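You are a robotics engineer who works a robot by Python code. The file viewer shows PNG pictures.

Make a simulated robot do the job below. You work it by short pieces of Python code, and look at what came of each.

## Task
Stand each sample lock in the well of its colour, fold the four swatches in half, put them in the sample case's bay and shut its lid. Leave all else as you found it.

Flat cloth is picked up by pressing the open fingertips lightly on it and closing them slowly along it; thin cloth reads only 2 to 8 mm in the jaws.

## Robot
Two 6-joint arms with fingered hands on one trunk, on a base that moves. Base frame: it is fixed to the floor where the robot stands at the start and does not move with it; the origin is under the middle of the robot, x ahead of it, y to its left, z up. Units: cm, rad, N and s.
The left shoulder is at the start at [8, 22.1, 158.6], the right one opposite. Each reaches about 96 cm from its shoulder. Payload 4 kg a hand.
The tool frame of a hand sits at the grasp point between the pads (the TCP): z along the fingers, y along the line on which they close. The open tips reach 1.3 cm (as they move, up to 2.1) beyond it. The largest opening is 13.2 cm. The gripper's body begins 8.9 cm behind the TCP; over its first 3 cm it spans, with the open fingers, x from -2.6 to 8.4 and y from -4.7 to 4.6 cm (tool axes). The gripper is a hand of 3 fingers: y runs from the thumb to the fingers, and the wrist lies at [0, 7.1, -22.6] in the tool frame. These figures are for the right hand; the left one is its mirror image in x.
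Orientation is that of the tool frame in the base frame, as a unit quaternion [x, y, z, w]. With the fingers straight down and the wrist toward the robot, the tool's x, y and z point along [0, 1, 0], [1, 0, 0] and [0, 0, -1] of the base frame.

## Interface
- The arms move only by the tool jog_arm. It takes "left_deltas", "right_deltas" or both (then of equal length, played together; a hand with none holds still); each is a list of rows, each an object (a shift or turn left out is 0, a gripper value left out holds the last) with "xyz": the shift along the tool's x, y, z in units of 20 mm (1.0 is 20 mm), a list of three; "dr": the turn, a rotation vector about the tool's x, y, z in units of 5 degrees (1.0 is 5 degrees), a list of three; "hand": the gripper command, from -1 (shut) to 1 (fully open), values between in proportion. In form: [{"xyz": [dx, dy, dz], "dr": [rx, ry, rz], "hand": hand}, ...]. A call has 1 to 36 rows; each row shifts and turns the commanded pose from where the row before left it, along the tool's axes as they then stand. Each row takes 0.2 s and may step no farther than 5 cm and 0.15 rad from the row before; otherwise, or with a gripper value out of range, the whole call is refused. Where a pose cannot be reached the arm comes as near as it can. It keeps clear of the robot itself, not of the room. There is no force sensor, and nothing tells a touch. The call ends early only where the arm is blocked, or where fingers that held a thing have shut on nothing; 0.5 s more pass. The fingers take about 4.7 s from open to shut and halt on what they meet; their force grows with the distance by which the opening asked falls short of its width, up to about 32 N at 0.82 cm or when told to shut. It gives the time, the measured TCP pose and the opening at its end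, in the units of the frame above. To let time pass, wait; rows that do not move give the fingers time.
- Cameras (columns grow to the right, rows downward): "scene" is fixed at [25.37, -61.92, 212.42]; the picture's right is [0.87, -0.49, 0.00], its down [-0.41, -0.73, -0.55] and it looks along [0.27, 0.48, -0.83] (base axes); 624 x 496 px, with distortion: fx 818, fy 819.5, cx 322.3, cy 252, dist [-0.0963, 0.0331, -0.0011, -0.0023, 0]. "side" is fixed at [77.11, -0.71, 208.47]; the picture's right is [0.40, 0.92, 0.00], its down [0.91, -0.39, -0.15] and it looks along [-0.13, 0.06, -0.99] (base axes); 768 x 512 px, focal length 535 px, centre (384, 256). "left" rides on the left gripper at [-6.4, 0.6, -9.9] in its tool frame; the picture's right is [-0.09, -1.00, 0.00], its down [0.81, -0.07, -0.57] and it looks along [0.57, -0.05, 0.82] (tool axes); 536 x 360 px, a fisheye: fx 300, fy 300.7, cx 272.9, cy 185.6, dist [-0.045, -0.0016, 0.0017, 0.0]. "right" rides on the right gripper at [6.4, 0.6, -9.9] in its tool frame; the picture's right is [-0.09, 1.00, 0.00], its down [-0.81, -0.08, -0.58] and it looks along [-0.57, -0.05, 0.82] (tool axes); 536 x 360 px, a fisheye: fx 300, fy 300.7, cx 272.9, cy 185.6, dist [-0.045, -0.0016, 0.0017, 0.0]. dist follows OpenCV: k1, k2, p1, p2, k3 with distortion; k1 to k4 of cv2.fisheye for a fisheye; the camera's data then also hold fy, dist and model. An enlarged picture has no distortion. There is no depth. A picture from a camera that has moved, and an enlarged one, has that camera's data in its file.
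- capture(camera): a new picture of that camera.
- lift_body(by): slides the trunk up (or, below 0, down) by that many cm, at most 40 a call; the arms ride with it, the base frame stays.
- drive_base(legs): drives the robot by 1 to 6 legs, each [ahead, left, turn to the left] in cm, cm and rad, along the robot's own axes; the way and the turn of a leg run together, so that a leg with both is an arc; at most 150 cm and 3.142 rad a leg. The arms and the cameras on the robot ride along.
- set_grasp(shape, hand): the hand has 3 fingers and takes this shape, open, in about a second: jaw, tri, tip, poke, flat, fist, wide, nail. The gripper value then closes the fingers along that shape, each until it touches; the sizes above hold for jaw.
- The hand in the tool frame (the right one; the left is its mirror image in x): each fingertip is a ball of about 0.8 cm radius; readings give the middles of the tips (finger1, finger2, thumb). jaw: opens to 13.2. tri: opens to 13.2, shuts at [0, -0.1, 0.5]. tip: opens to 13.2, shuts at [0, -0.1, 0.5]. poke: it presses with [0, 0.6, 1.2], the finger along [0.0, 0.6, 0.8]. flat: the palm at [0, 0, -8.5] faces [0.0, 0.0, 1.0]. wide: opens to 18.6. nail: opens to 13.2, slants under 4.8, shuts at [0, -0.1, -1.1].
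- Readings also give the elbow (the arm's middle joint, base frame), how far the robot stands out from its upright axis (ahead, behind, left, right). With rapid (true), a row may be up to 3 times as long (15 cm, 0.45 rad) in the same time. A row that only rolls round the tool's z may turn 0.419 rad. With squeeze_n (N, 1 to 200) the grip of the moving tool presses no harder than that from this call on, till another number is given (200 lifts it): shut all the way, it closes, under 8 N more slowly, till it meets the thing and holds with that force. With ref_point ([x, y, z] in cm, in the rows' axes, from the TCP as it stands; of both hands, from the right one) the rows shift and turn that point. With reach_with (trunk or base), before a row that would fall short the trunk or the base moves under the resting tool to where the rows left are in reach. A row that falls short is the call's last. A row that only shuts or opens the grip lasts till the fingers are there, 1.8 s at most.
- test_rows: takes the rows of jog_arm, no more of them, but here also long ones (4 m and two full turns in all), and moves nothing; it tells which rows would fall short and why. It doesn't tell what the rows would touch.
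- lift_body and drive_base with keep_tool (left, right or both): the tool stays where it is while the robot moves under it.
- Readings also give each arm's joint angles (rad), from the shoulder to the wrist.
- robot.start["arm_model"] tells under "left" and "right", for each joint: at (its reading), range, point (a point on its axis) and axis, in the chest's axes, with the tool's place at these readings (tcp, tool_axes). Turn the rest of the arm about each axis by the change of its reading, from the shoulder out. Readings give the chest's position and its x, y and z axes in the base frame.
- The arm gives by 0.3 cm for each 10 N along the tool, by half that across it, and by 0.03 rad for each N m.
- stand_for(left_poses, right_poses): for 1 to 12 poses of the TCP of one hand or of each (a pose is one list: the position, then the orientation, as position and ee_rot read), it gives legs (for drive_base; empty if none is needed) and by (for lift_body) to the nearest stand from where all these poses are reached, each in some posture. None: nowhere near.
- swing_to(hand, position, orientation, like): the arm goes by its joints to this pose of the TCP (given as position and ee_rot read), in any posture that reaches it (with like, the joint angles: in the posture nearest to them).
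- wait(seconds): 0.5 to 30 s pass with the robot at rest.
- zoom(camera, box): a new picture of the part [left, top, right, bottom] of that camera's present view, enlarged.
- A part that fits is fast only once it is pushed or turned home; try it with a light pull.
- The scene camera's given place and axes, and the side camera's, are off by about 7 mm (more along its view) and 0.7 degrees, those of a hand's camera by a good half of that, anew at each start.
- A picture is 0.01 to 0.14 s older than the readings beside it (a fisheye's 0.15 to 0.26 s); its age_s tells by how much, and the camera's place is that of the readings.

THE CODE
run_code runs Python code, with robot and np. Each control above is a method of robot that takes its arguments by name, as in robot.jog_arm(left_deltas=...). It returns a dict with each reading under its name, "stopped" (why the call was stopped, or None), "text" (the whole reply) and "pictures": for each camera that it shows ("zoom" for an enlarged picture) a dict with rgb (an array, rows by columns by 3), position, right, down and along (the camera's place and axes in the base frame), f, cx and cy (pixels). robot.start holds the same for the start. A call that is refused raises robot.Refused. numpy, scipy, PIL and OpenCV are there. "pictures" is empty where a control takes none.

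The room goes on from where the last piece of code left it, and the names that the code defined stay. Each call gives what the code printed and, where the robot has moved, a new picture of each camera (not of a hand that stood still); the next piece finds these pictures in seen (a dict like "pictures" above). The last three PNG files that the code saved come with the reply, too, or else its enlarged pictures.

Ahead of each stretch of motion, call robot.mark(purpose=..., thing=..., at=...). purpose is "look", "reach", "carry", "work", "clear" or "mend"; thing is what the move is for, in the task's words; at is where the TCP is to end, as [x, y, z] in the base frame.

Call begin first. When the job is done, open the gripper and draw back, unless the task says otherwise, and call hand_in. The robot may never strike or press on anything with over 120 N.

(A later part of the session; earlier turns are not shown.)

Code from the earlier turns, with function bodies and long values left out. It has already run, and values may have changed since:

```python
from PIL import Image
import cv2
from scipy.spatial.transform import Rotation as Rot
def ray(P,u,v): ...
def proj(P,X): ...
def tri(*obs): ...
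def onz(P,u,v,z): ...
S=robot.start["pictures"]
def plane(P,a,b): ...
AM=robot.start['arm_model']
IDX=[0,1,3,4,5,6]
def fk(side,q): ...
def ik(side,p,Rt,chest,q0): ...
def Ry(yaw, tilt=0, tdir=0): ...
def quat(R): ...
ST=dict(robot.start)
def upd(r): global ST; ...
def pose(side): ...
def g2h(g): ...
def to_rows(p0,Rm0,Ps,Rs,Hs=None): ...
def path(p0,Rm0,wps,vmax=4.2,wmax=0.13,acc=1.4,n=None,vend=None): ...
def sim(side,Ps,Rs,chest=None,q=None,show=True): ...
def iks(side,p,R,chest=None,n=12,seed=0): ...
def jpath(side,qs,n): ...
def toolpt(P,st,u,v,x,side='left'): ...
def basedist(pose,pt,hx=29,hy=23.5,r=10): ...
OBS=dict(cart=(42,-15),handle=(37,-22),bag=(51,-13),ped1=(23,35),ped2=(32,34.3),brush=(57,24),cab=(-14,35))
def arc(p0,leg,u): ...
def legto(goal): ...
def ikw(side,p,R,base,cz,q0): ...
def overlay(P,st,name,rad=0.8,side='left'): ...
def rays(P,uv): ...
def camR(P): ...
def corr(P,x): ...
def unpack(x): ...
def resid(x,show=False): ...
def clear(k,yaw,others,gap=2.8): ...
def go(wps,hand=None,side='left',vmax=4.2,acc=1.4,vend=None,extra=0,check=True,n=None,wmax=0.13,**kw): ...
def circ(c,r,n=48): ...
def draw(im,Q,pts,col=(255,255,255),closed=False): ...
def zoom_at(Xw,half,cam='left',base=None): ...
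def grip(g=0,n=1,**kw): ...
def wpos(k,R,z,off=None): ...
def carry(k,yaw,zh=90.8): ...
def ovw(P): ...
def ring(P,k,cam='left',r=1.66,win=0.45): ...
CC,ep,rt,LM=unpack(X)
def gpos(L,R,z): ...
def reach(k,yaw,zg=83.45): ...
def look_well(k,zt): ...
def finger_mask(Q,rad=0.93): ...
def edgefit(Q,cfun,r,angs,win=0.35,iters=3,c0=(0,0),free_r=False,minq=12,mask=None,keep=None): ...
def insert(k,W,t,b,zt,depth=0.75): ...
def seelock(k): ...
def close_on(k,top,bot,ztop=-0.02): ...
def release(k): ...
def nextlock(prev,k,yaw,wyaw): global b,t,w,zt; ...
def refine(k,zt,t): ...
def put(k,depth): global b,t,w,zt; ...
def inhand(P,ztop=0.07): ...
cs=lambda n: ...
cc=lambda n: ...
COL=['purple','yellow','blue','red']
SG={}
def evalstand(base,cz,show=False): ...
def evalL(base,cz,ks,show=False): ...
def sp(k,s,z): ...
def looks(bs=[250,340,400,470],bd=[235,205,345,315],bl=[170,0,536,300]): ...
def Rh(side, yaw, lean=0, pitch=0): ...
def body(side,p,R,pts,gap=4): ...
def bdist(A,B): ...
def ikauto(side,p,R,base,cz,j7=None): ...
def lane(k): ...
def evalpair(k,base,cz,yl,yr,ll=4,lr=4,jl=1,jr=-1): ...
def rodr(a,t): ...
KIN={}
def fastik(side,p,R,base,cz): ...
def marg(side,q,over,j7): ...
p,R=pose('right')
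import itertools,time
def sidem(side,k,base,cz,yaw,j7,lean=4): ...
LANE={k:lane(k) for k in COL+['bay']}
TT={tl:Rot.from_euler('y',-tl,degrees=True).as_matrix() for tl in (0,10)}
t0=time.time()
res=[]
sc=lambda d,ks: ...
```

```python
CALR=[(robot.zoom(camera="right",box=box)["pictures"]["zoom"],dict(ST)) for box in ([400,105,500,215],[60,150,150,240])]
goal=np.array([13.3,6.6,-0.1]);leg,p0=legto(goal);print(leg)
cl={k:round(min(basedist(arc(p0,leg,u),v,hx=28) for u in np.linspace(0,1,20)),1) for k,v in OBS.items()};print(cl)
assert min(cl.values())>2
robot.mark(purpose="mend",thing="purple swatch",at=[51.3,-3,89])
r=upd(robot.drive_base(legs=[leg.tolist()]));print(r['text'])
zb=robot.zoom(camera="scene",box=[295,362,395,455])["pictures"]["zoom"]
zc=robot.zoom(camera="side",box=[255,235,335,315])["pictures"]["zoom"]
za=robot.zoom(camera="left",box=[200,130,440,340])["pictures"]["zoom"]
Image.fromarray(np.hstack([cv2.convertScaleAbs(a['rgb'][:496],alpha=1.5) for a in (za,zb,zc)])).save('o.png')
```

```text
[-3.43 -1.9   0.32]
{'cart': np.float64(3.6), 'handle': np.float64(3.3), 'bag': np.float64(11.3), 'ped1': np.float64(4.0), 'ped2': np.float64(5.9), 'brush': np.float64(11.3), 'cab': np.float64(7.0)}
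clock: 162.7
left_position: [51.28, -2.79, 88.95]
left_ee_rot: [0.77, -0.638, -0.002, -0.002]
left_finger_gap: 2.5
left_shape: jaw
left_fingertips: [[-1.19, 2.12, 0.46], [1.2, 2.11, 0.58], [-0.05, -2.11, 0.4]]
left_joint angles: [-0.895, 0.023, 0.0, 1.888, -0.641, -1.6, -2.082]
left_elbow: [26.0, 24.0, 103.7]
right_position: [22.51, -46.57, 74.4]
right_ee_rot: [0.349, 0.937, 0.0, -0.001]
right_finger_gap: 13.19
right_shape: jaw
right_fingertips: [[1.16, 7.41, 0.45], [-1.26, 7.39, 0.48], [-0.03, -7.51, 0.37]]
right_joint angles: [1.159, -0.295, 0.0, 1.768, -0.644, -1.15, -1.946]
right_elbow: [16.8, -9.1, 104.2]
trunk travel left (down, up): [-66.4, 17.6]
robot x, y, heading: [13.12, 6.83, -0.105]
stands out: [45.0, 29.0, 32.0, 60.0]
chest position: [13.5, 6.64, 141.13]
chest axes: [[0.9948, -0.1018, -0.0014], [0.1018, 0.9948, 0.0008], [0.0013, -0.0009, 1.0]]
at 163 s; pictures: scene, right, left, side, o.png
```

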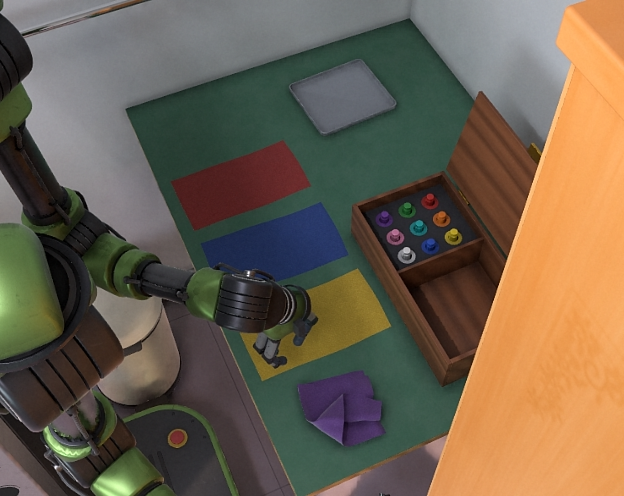

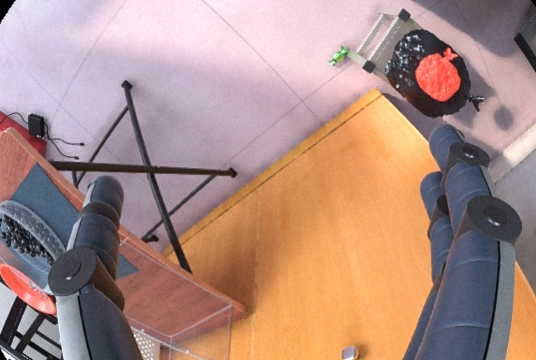

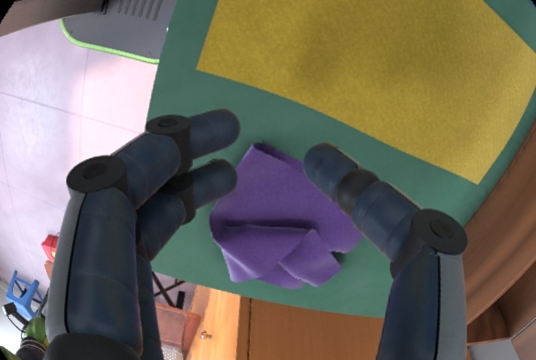

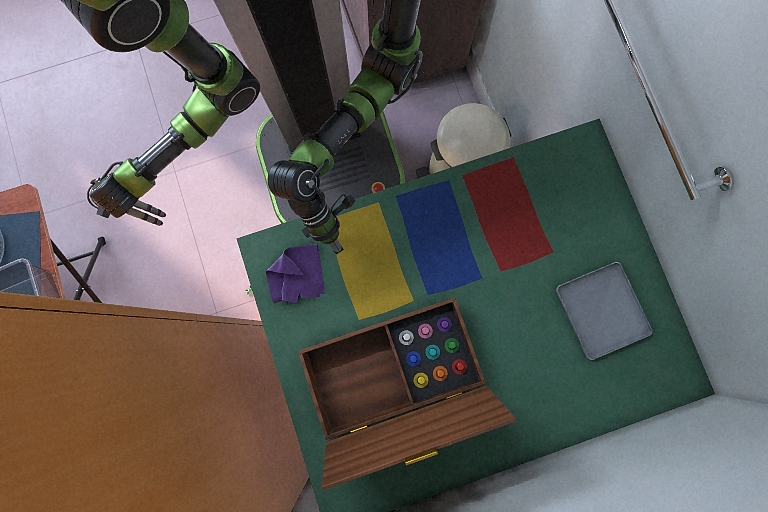

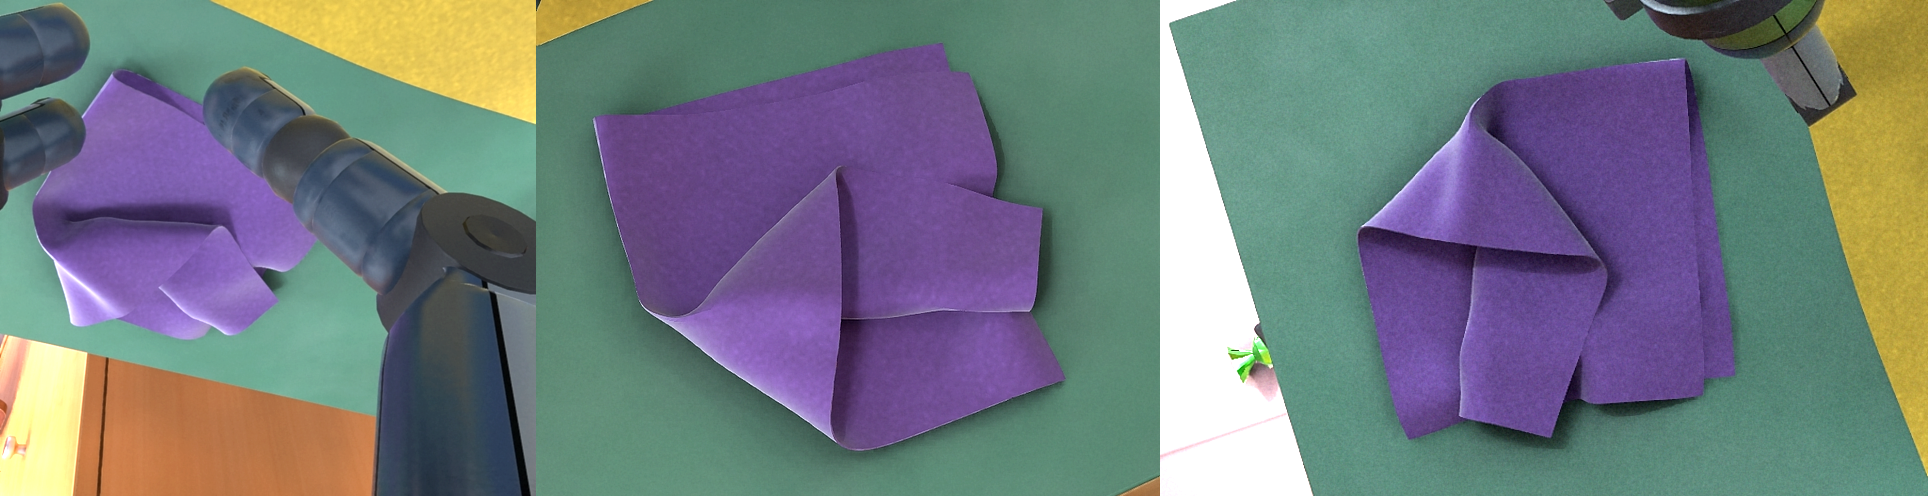

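```python
Qb=corr(zb,CC['scene']);Qd=corr(zc,CC['side']);Ql=corr(za,CC['left'])
A_=tri((Qb,838-536,440),(Qd,1360-1160,232));T_=tri((Qb,840-536,166),(Qd,1604-1160,263),(Ql,222,226));print('A',A_,'T',T_)
print('loop',tri((Qb,842-536,318),(Qd,1476-1160,249)))
print('botR',tri((Qb,1065-536,379),(Qd,1409-1160,440)),'topR',tri((Qb,1043-536,208),(Qd,1550-1160,437),(Ql,277,301)))
print('loop far',tri((Qb,1031-536,310),(Qd,1460-1160,416),(Ql,233,334)))
print('left end',tri((Qb,594-536,118),(Qd,1686-1160,59),(Ql,116,70)))
print('B',onz(Qd,1478-1160,110,81.8),onz(Qb,690-536,315,81.8))
e=(T_[0]-A_[0])[:2];e/=np.linalg.norm(e);nn=np.array([-e[1],e[0]]);print(e,nn,np.degrees(np.arctan2(-e[1],-e[0])))
def tipsw(side):
    p,R=pose(side);return np.array([p+R@np.array(t) for t in ST[side+'_fingertips']])
yawM=np.degrees(np.arctan2(-e[1],-e[0]))
RM=Rh('left',yawM,0,9.5)
def posM(s,zf,gap):
    # TCP such that the two fingertips stand at s along the edge, their undersides at zf
    f=np.r_[A_[0][:2]+s*e+1.6*nn,zf+0.8];return f-RM@[0,gap/2+0.8,0.5]
print(posM(1.9,80.45,2.7),posM(1.9,80.45,2.7)+RM@[0,-2.15,0.4])
robot.mark(purpose="mend",thing="purple swatch",at=posM(1.9,80.45,2.7).tolist())
r=go([(posM(1.9,83.3,2.7),RM)],hand=2.7)
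z8=robot.zoom(camera="left",box=[150,20,400,240])["pictures"]["zoom"]
```

```text
A (array([ 52.35, -19.88,  81.4 ]), [0.03, 0.03]) T (array([ 57.16, -11.84,  81.64]), [0.12, 0.11, 0.22])
loop (array([ 54.59, -16.21,  80.89]), [0.06, 0.06])
botR (array([ 60.09, -21.26,  79.97]), [0.01, 0.01]) topR (array([ 62.2 , -16.26,  81.17]), [0.03, 0.06, 0.07])
loop far (array([ 60.3 , -19.  ,  81.49]), [0.37, 0.1, 0.42])
left end (array([50.99, -6.13, 80.84]), [0.02, 0.07, 0.08])
B [ 49.85 -14.04  81.8 ] [ 50.23 -14.09  81.8 ]
[0.51 0.86] [-0.86  0.51] -120.89835088239283
[ 53.   -15.68  82.1 ] [ 54.12 -13.8   82.06]
rows 10 t 165.3 at [ 52.97 -15.67  84.91] err [-0.03  0.01 -0.04] ang 0.004 gap 2.65 stopped None
at 165 s; pictures: scene, left, side, 213_zoom.png
```

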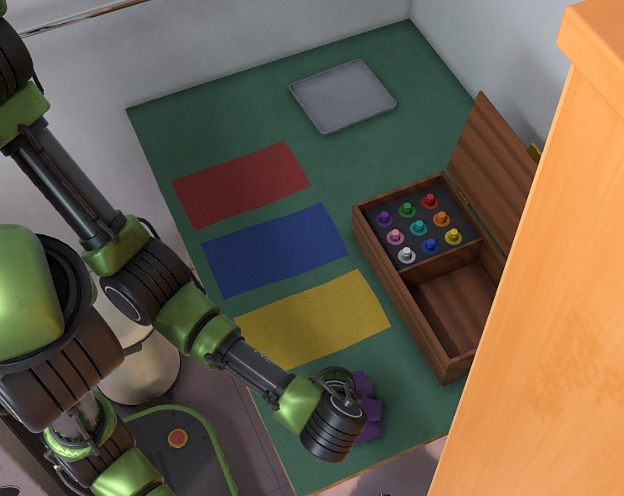

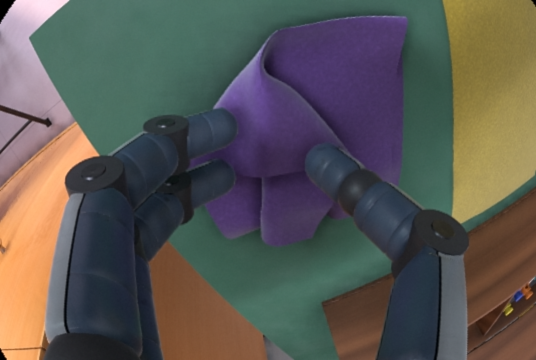

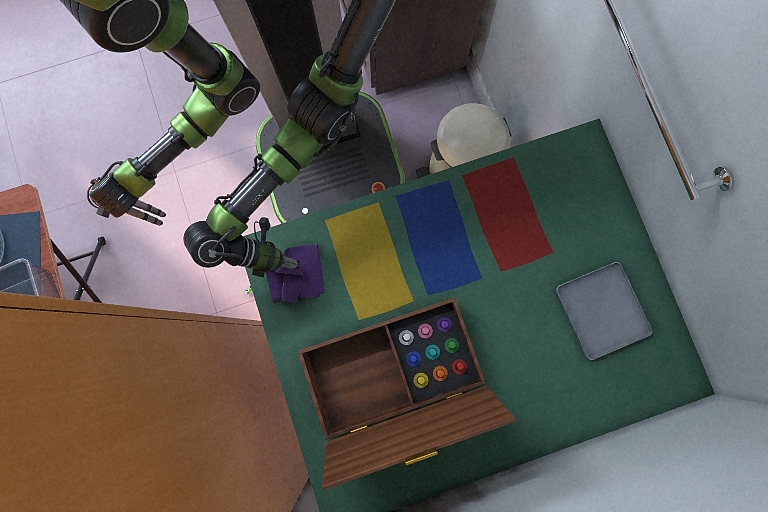

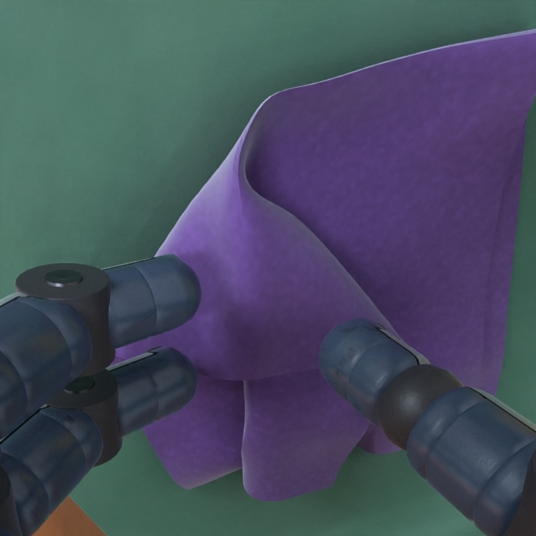

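```python
RM=Rh('left',yawM,0,5.5)
p,R=pose('left');t0=posM(1.9,80.45,2.7)
Ps,Rs=path(p,R,[(t0,RM)],acc=1.0,vend=0.5);Hs=[None]*len(Ps)
for gp,s in ((2.15,2.0),(1.6,2.1),(1.05,2.2),(0.5,2.3),(0,2.4)):
    Ps.append(posM(s,80.48,gp));Rs.append(RM);Hs.append(g2h(gp))
r=upd(robot.jog_arm(left_deltas=to_rows(p,R,Ps,Rs,Hs)+[{'hand':-1}],squeeze_n=20))
print(r['stopped'],ST['left_position'],Ps[-1],ST['left_finger_gap'],ST['left_fingertips'])
z8=robot.zoom(camera="left",box=[150,20,400,240])["pictures"]["zoom"]
zc=robot.zoom(camera="side",box=[255,235,335,315])["pictures"]["zoom"]
```

```text
None [52.53, -16.46, 81.88] [ 52.59 -16.36  81.85] 0.53 [[-1.26, 0.33, 0.22], [1.22, 0.28, 0.18], [0.02, -0.29, -0.15]]
at 168 s; pictures: scene, left, side, 216_zoom.png, 217_zoom.png
```

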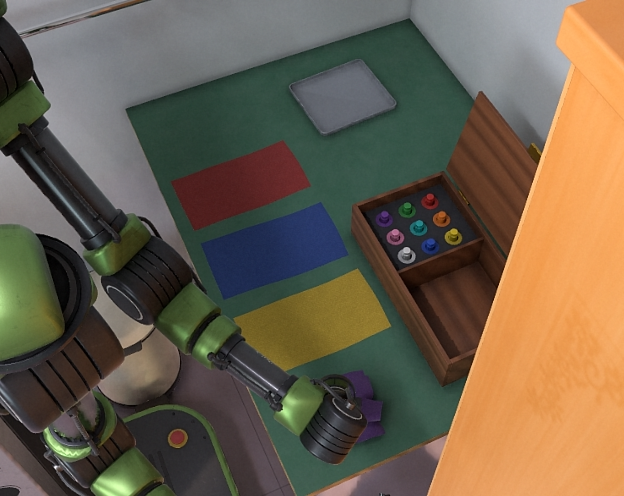

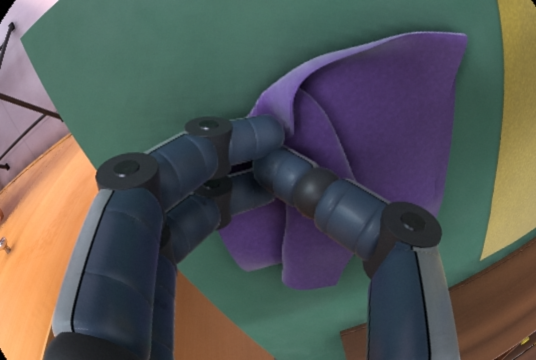

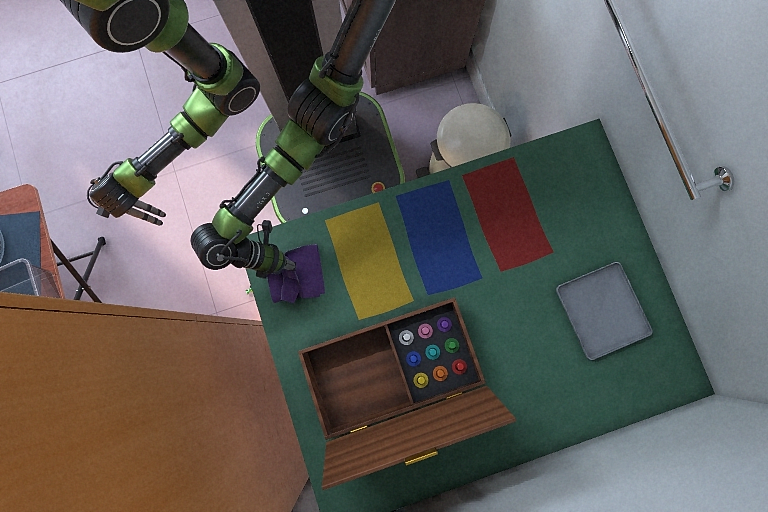

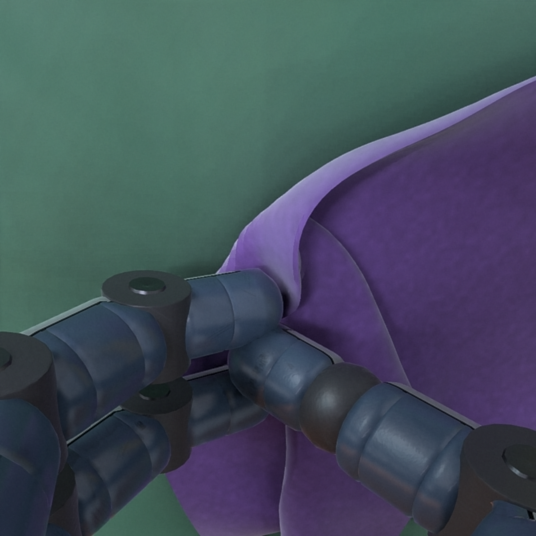

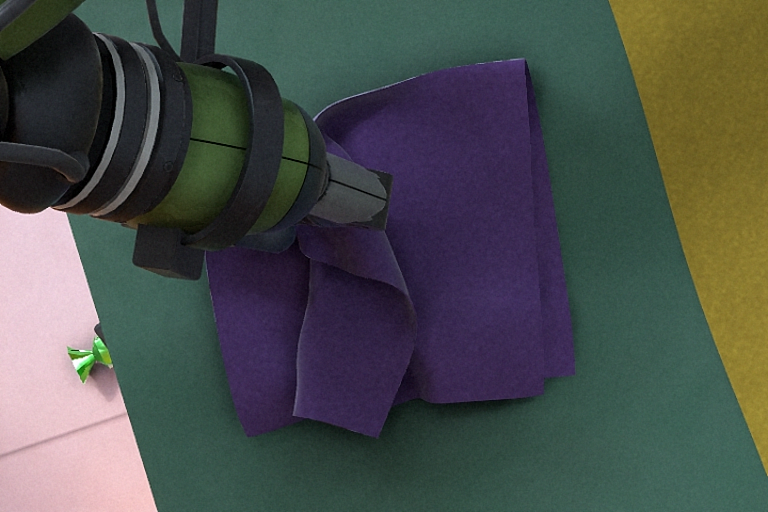

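```python
robot.mark(purpose="mend",thing="purple swatch",at=[50.5,-19,88])
r=go([(np.array([52.2,-16.8,84.5]),Rh('left',-130,0,4)),(np.array([50.5,-19,88]),Rh('left',-160,0,4))],vmax=2,acc=0.6)
Lk=looks(bs=[285,352,395,465],bd=[245,225,335,315],bl=[200,0,480,260]);
```

```text
rows 9 t 170.5 at [ 50.53 -18.99  87.99] err [ 0.03  0.01 -0.01] ang 0.008 gap 0.0 stopped None
at 171 s; pictures: scene, left, side, o.png
```

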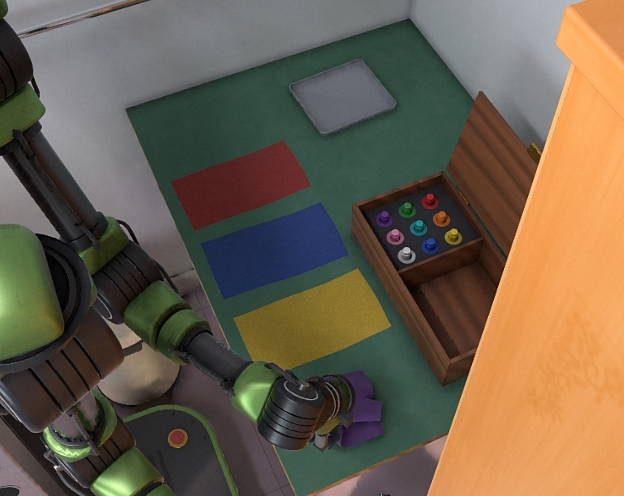

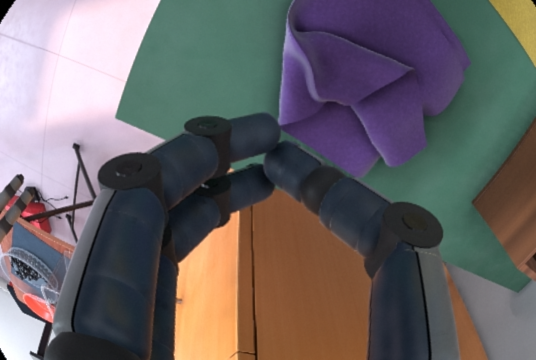

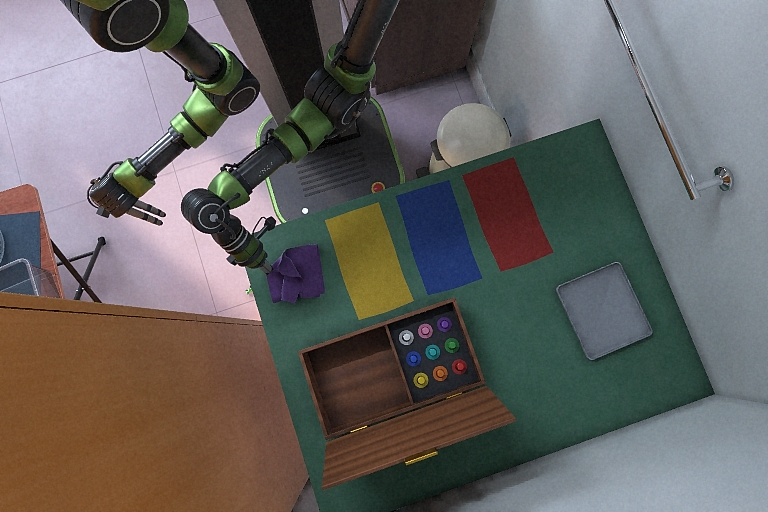

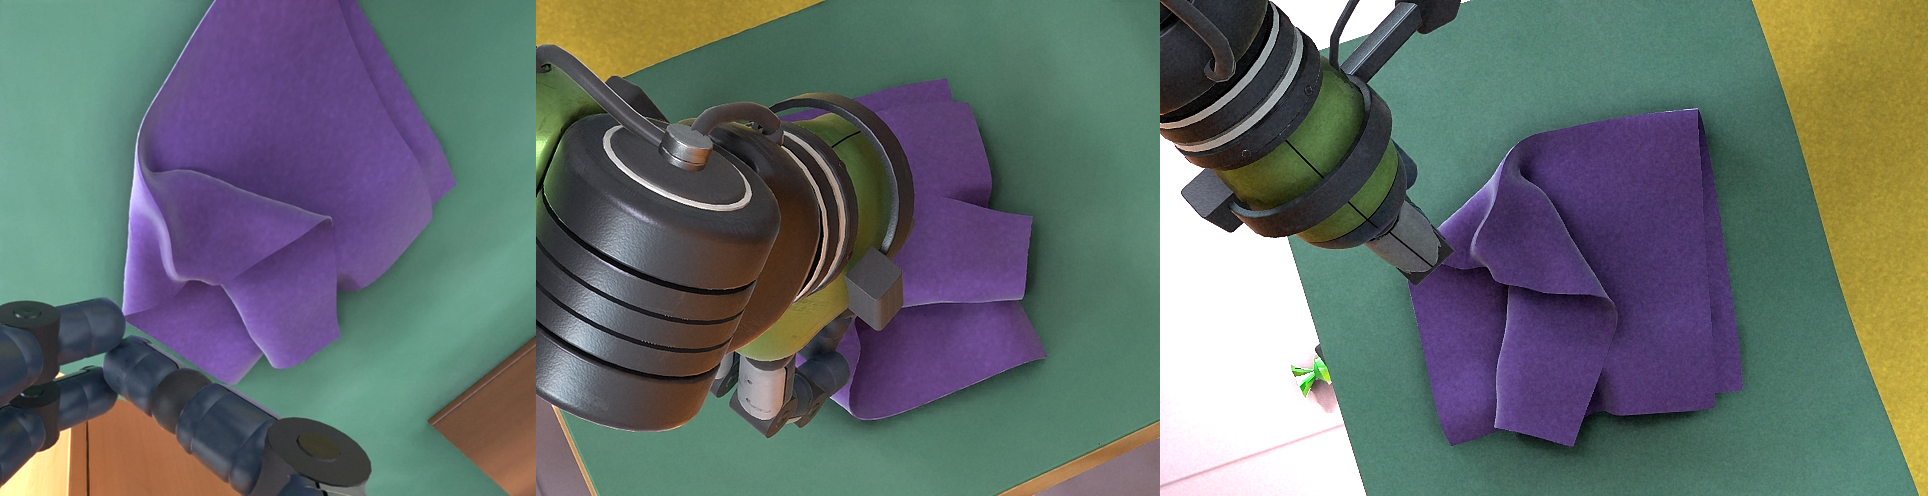

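```python
za=robot.zoom(camera="left",box=[265,10,425,150])["pictures"]["zoom"]
zc=robot.zoom(camera="side",box=[260,240,310,290])["pictures"]["zoom"]
Image.fromarray(np.hstack([cv2.convertScaleAbs(a['rgb'][:512],alpha=1.7) for a in (za,zc)])).save('o.png')
print(ST['left_fingertips'])
```

```text
[[-1.24, 0.28, 0.24], [1.1, 0.22, 0.3], [0.02, -0.26, -0.02]]
at 171 s; pictures: o.png
```

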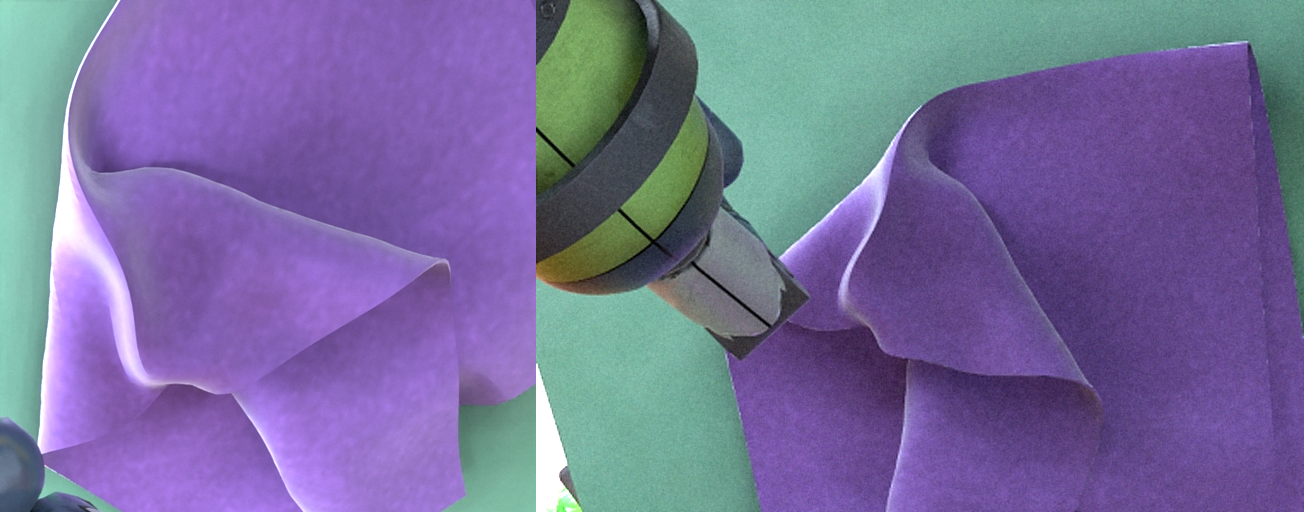

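```python
Qd=corr(zc,CC['side']);Ql=corr(za,CC['left'])
for n,a,b in (('crest end',(152,383),(846-536,312)),('crest',(122,310),(850-536,275)),('crest2',(95,250),(878-536,212)),('foot T side',(228,393),(890-536,355)),('T',(443,260),(1090-536,384)),('foot A side',(125,420),(830-536,331))):
    print(n,*tri((Ql,*a),(Qd,*b)))
```

```text
crest end [ 53.31 -17.18  81.77] [0.02, 0.02]
crest [ 52.31 -16.63  80.51] [0.32, 0.32]
crest2 [ 51.17 -15.63  80.61] [0.15, 0.15]
foot T side [ 54.74 -16.57  82.27] [0.0, 0.0]
T [ 57.19 -12.56  82.17] [0.0, 0.0]
foot A side [ 53.42 -18.02  81.29] [0.25, 0.25]
at 171 s; pictures: none, as the robot has not moved
```

```python
def posM(s,zf,gap,dep=1.35):
    f=np.r_[A_[0][:2]+s*e+dep*nn,zf+0.8];return f-RM@[0,gap/2+0.8,0.5]
RM=Rh('left',yawM,0,4.5)
p,R=pose('left');t0=posM(1.0,80.42,3.4)
robot.mark(purpose="mend",thing="purple swatch",at=t0.tolist())
r=go([(t0+[0,0,3],RM),(t0,RM)],hand=3.4,vmax=2.5,acc=0.9,vend=0.4,extra=1)
print(tipsw('left'))
z8=robot.zoom(camera="left",box=[150,40,400,240])["pictures"]["zoom"]
```

```text
rows 12 t 173.2 at [ 52.99 -16.18  81.87] err [ 0.02  0.05 -0.04] ang 0.007 gap 3.42 stopped None
[[ 50.74 -17.69  81.13]
 [ 52.81 -18.92  81.13]
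 [ 54.34 -13.92  81.69]]
at 173 s; pictures: scene, left, side, 227_zoom.png
```

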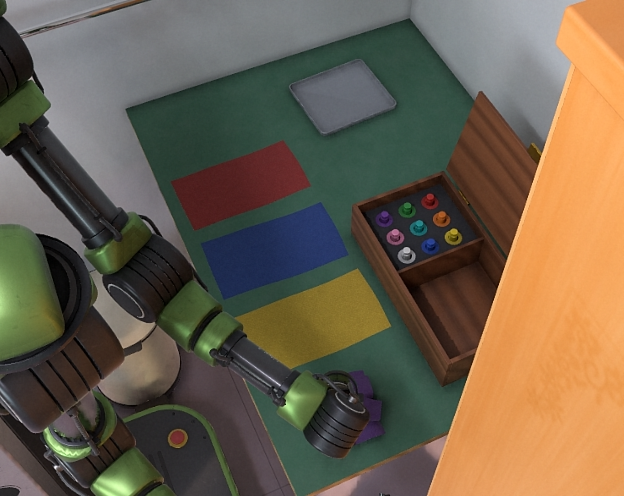

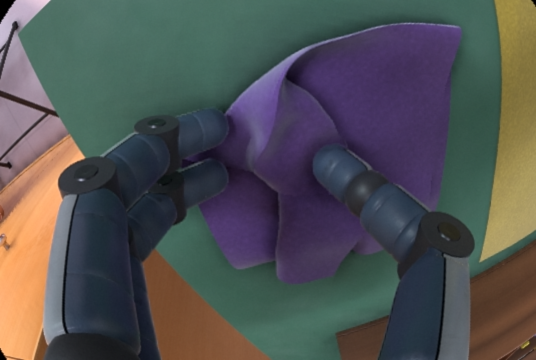

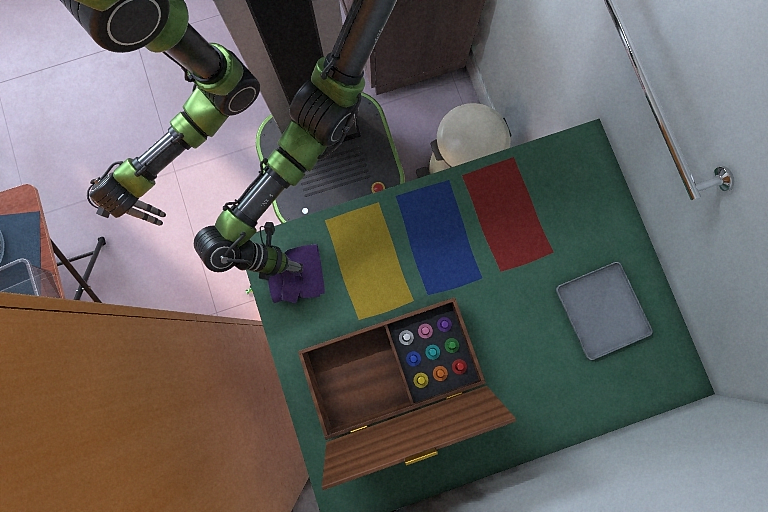

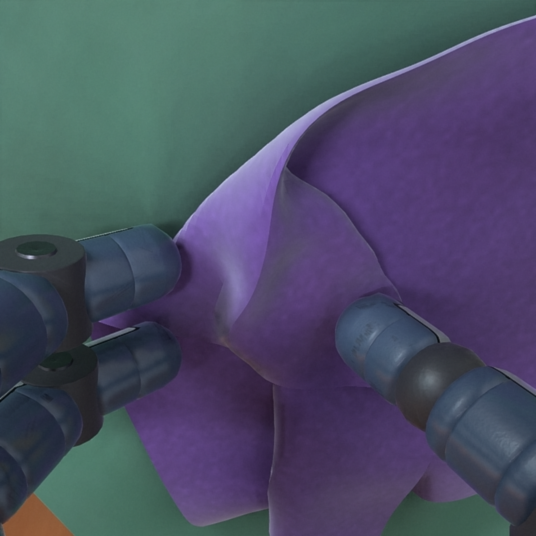

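```python
p,R=pose('left');Ps=[];Hs=[]
for gp,s,zf in ((2.85,1.1,80.38),(2.3,1.25,80.33),(1.75,1.4,80.28),(1.2,1.55,80.22),(0.6,1.7,80.15),(0,1.85,80.02)):
    Ps.append(posM(s,zf,gp));Hs.append(g2h(gp))
r=upd(robot.jog_arm(left_deltas=to_rows(p,R,Ps,[RM]*6,Hs)+[{'hand':-1}],squeeze_n=20))
print(r['stopped'],ST['left_position'],Ps[-1],ST['left_finger_gap'],ST['left_fingertips'])
z8=robot.zoom(camera="left",box=[200,80,360,220])["pictures"]["zoom"]
if r['stopped'] is None:
    p,R=pose('left')
    r=go([(p+[-0.3,-0.3,3.5],Rh('left',-128,0,4))],vmax=2,acc=0.6)
    z9=robot.zoom(camera="left",box=[180,20,420,240])["pictures"]["zoom"]
    Image.fromarray(np.hstack([cv2.convertScaleAbs(a['rgb'],alpha=1.5) for a in (z8,z9)])).save('o.png')
```

```text
None [52.52, -16.98, 81.46] [ 52.53 -16.95  81.38] 0.67 [[-1.12, 0.68, 0.23], [1.15, 0.64, 0.33], [0.01, -0.55, 0.0]]
rows 5 t 176.6 at [ 52.23 -17.27  84.9 ] err [ 0.01  0.01 -0.06] ang 0.008 gap 0.58 stopped None
at 177 s; pictures: scene, left, side, o.png
```

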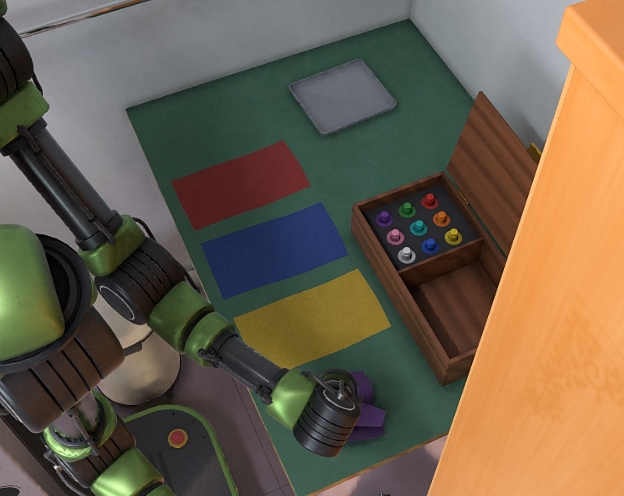

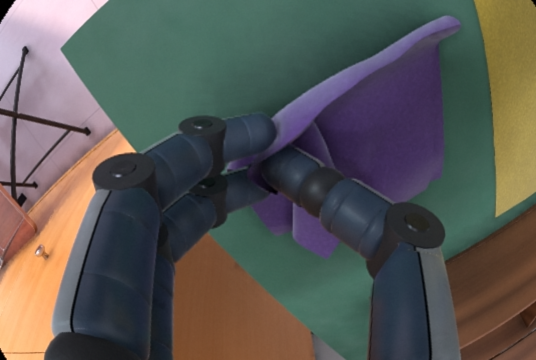

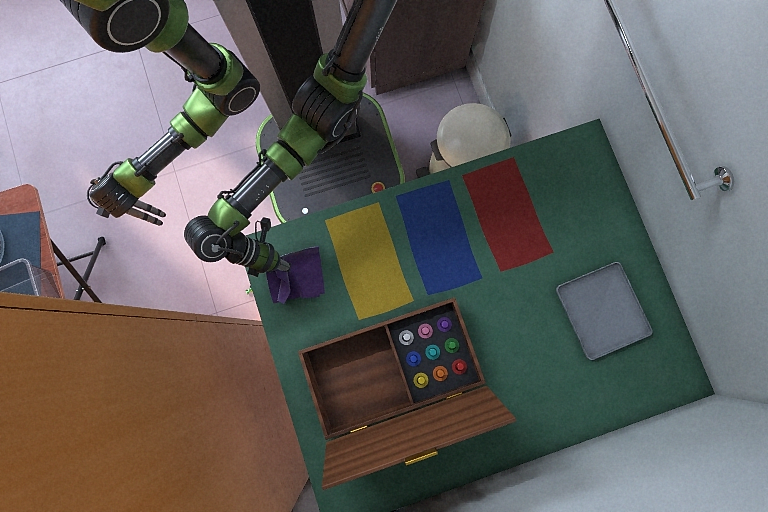

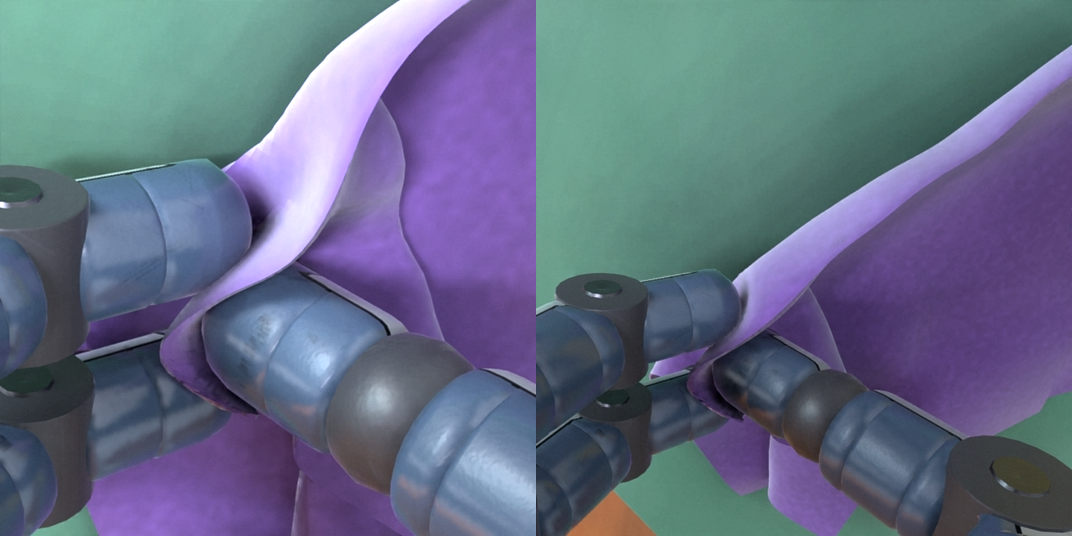

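```python
robot.mark(purpose="mend",thing="purple swatch",at=[50.5,-18.5,90])
r=go([(np.array([50.5,-18.5,90]),Rh('left',176,0,2))],vmax=2,acc=0.6)
Lk=looks(bs=[285,352,395,465],bd=[245,225,335,315],bl=[200,0,480,260]);
```

```text
rows 11 t 179.5 at [ 50.47 -18.5   90.04] err [-0.03  0.    0.04] ang 0.009 gap 0.57 stopped None
at 180 s; pictures: scene, left, side, o.png
```

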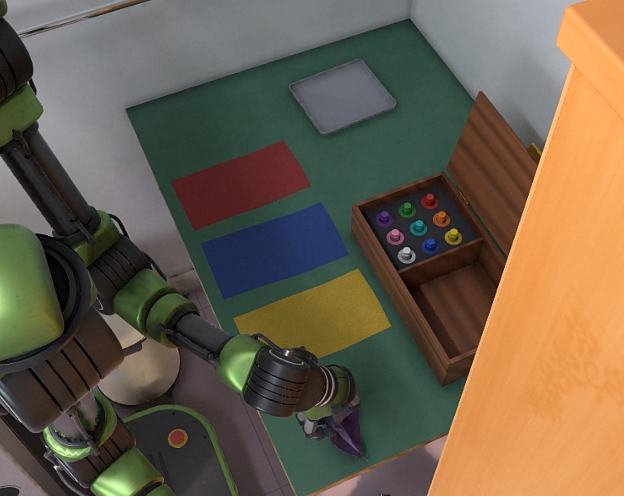

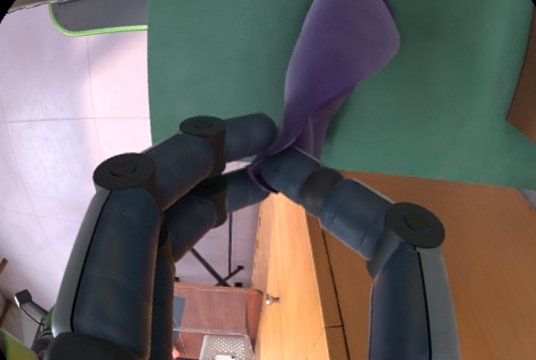

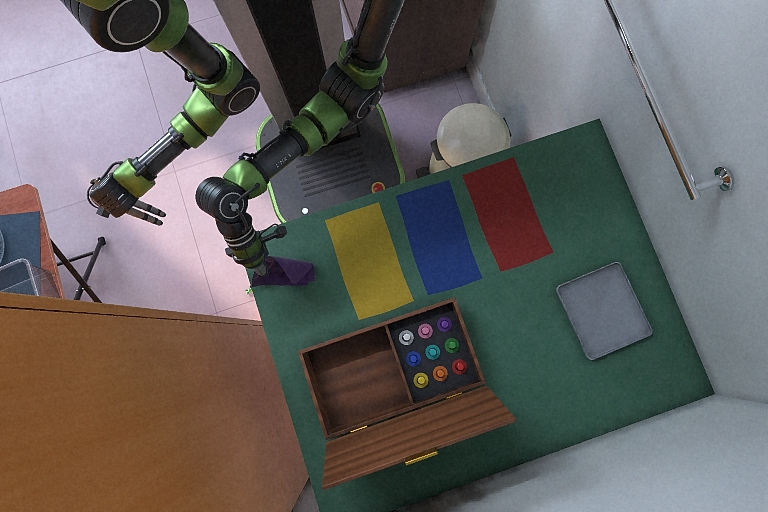

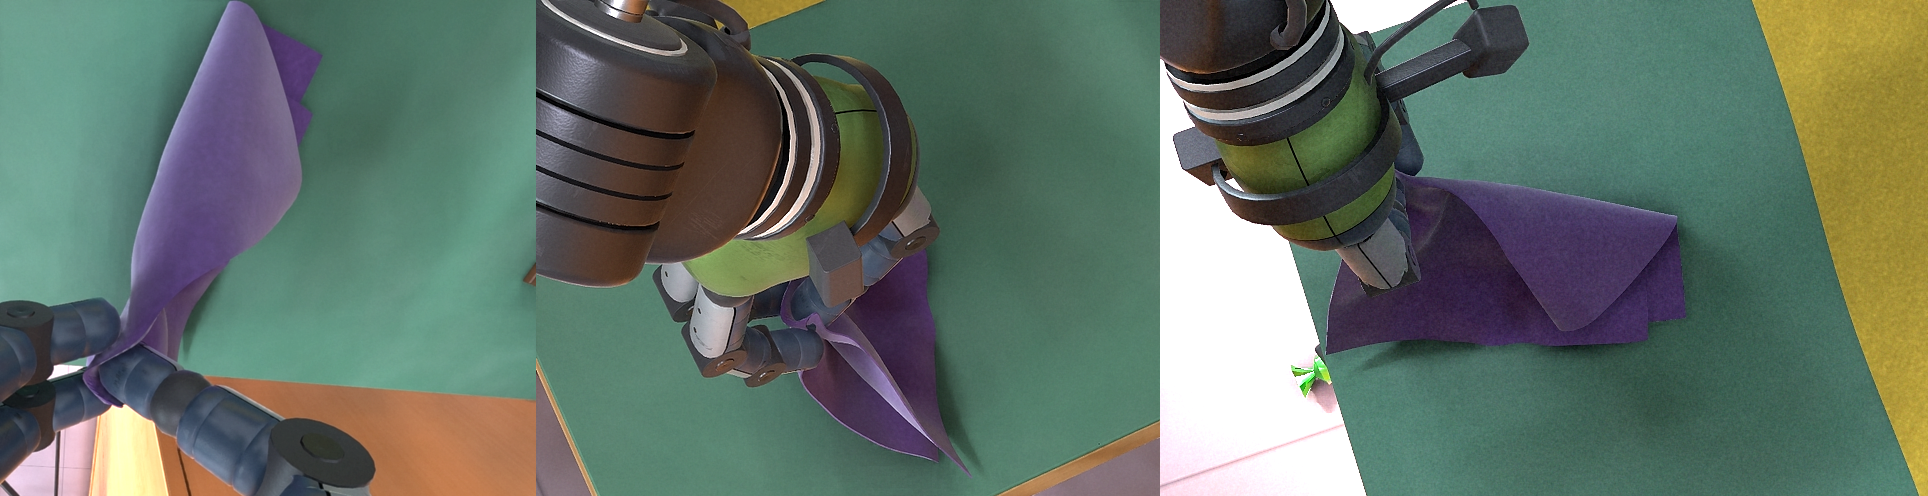

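```python
Ql=corr(Lk[0],CC['left']);Qb=corr(Lk[1],CC['scene']);Qd=corr(Lk[2],CC['side'])
print('topR',tri((Qb,970-536,474),(Qd,1327-1160,354)),'botR',onz(Qb,937-536,461,80))
print('botL',tri((Ql,322,56),(Qd,1686-1160,318)),'topL',tri((Ql,311,112),(Qd,1648-1160,340)))
print('left end',tri((Ql,301,185),(Qd,1565-1160,331)),'fold L',tri((Ql,238,2),(Qd,1677-1160,216)))
print('table edge',onz(Qd,1290-1160,248,79.9),onz(Qd,1366-1160,495,79.9),onz(corr(S['side'],CC['side']),237,238,79.9),onz(corr(S['side'],CC['side']),601,119,79.9))
```

```text
topR (array([ 54.58, -24.35,  81.7 ]), [0.02, 0.02]) botR [ 54.1  -22.79  80.  ]
botL (array([ 58.89, -10.2 ,  79.85]), [0.08, 0.08]) topL (array([ 59.09, -12.02,  79.77]), [0.05, 0.05])
left end (array([ 57.88, -14.53,  83.27]), [0.15, 0.15]) fold L (array([54.89, -8.9 , 80.79]), [0.16, 0.16])
table edge [ 49.42 -24.51  79.9 ] [ 60.49 -25.35  79.9 ] [ 41.57 -23.67  79.9 ] [49.26 72.29 79.9 ]
at 180 s; pictures: none, as the robot has not moved
```

```python
robot.mark(purpose="mend",thing="purple swatch",at=[45.3,-17.8,82.3])
r=go([(np.array([48,-18.3,86.3]),Rh('left',168,0,6)),(np.array([45.2,-17.8,82.3]),Rh('left',160,0,12))],vmax=1.8,acc=0.6)
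r=grip(2.8)
p,R=pose('left')
robot.mark(purpose="mend",thing="purple swatch",at=[51,-5,90])
r=go([(p+[-0.7,0.2,3.5],R),(np.array([47,-12,89.5]),Rh('left',168,2,5)),(np.array([51,-5,90]),Rh('left',173,4,0))],vmax=3,acc=1.0)
Lk=looks(bs=[270,355,385,465],bd=[245,225,335,315],bl=[170,90,440,330]);
```

```text
rows 9 t 182.8 at [ 45.18 -17.7   82.29] err [-0.02  0.1  -0.01] ang 0.005 gap 0.56 stopped None
t 183.8 gap 2.74 tips [[-1.14, 2.25, 0.47], [1.16, 2.17, 0.47], [0.0, -2.35, 0.49]] at [45.19, -17.66, 82.31] None
rows 10 t 186.2 at [51.05 -4.93 89.97] err [ 0.05  0.07 -0.03] ang 0.005 gap 2.74 stopped None
at 186 s; pictures: scene, left, side, o.png
```

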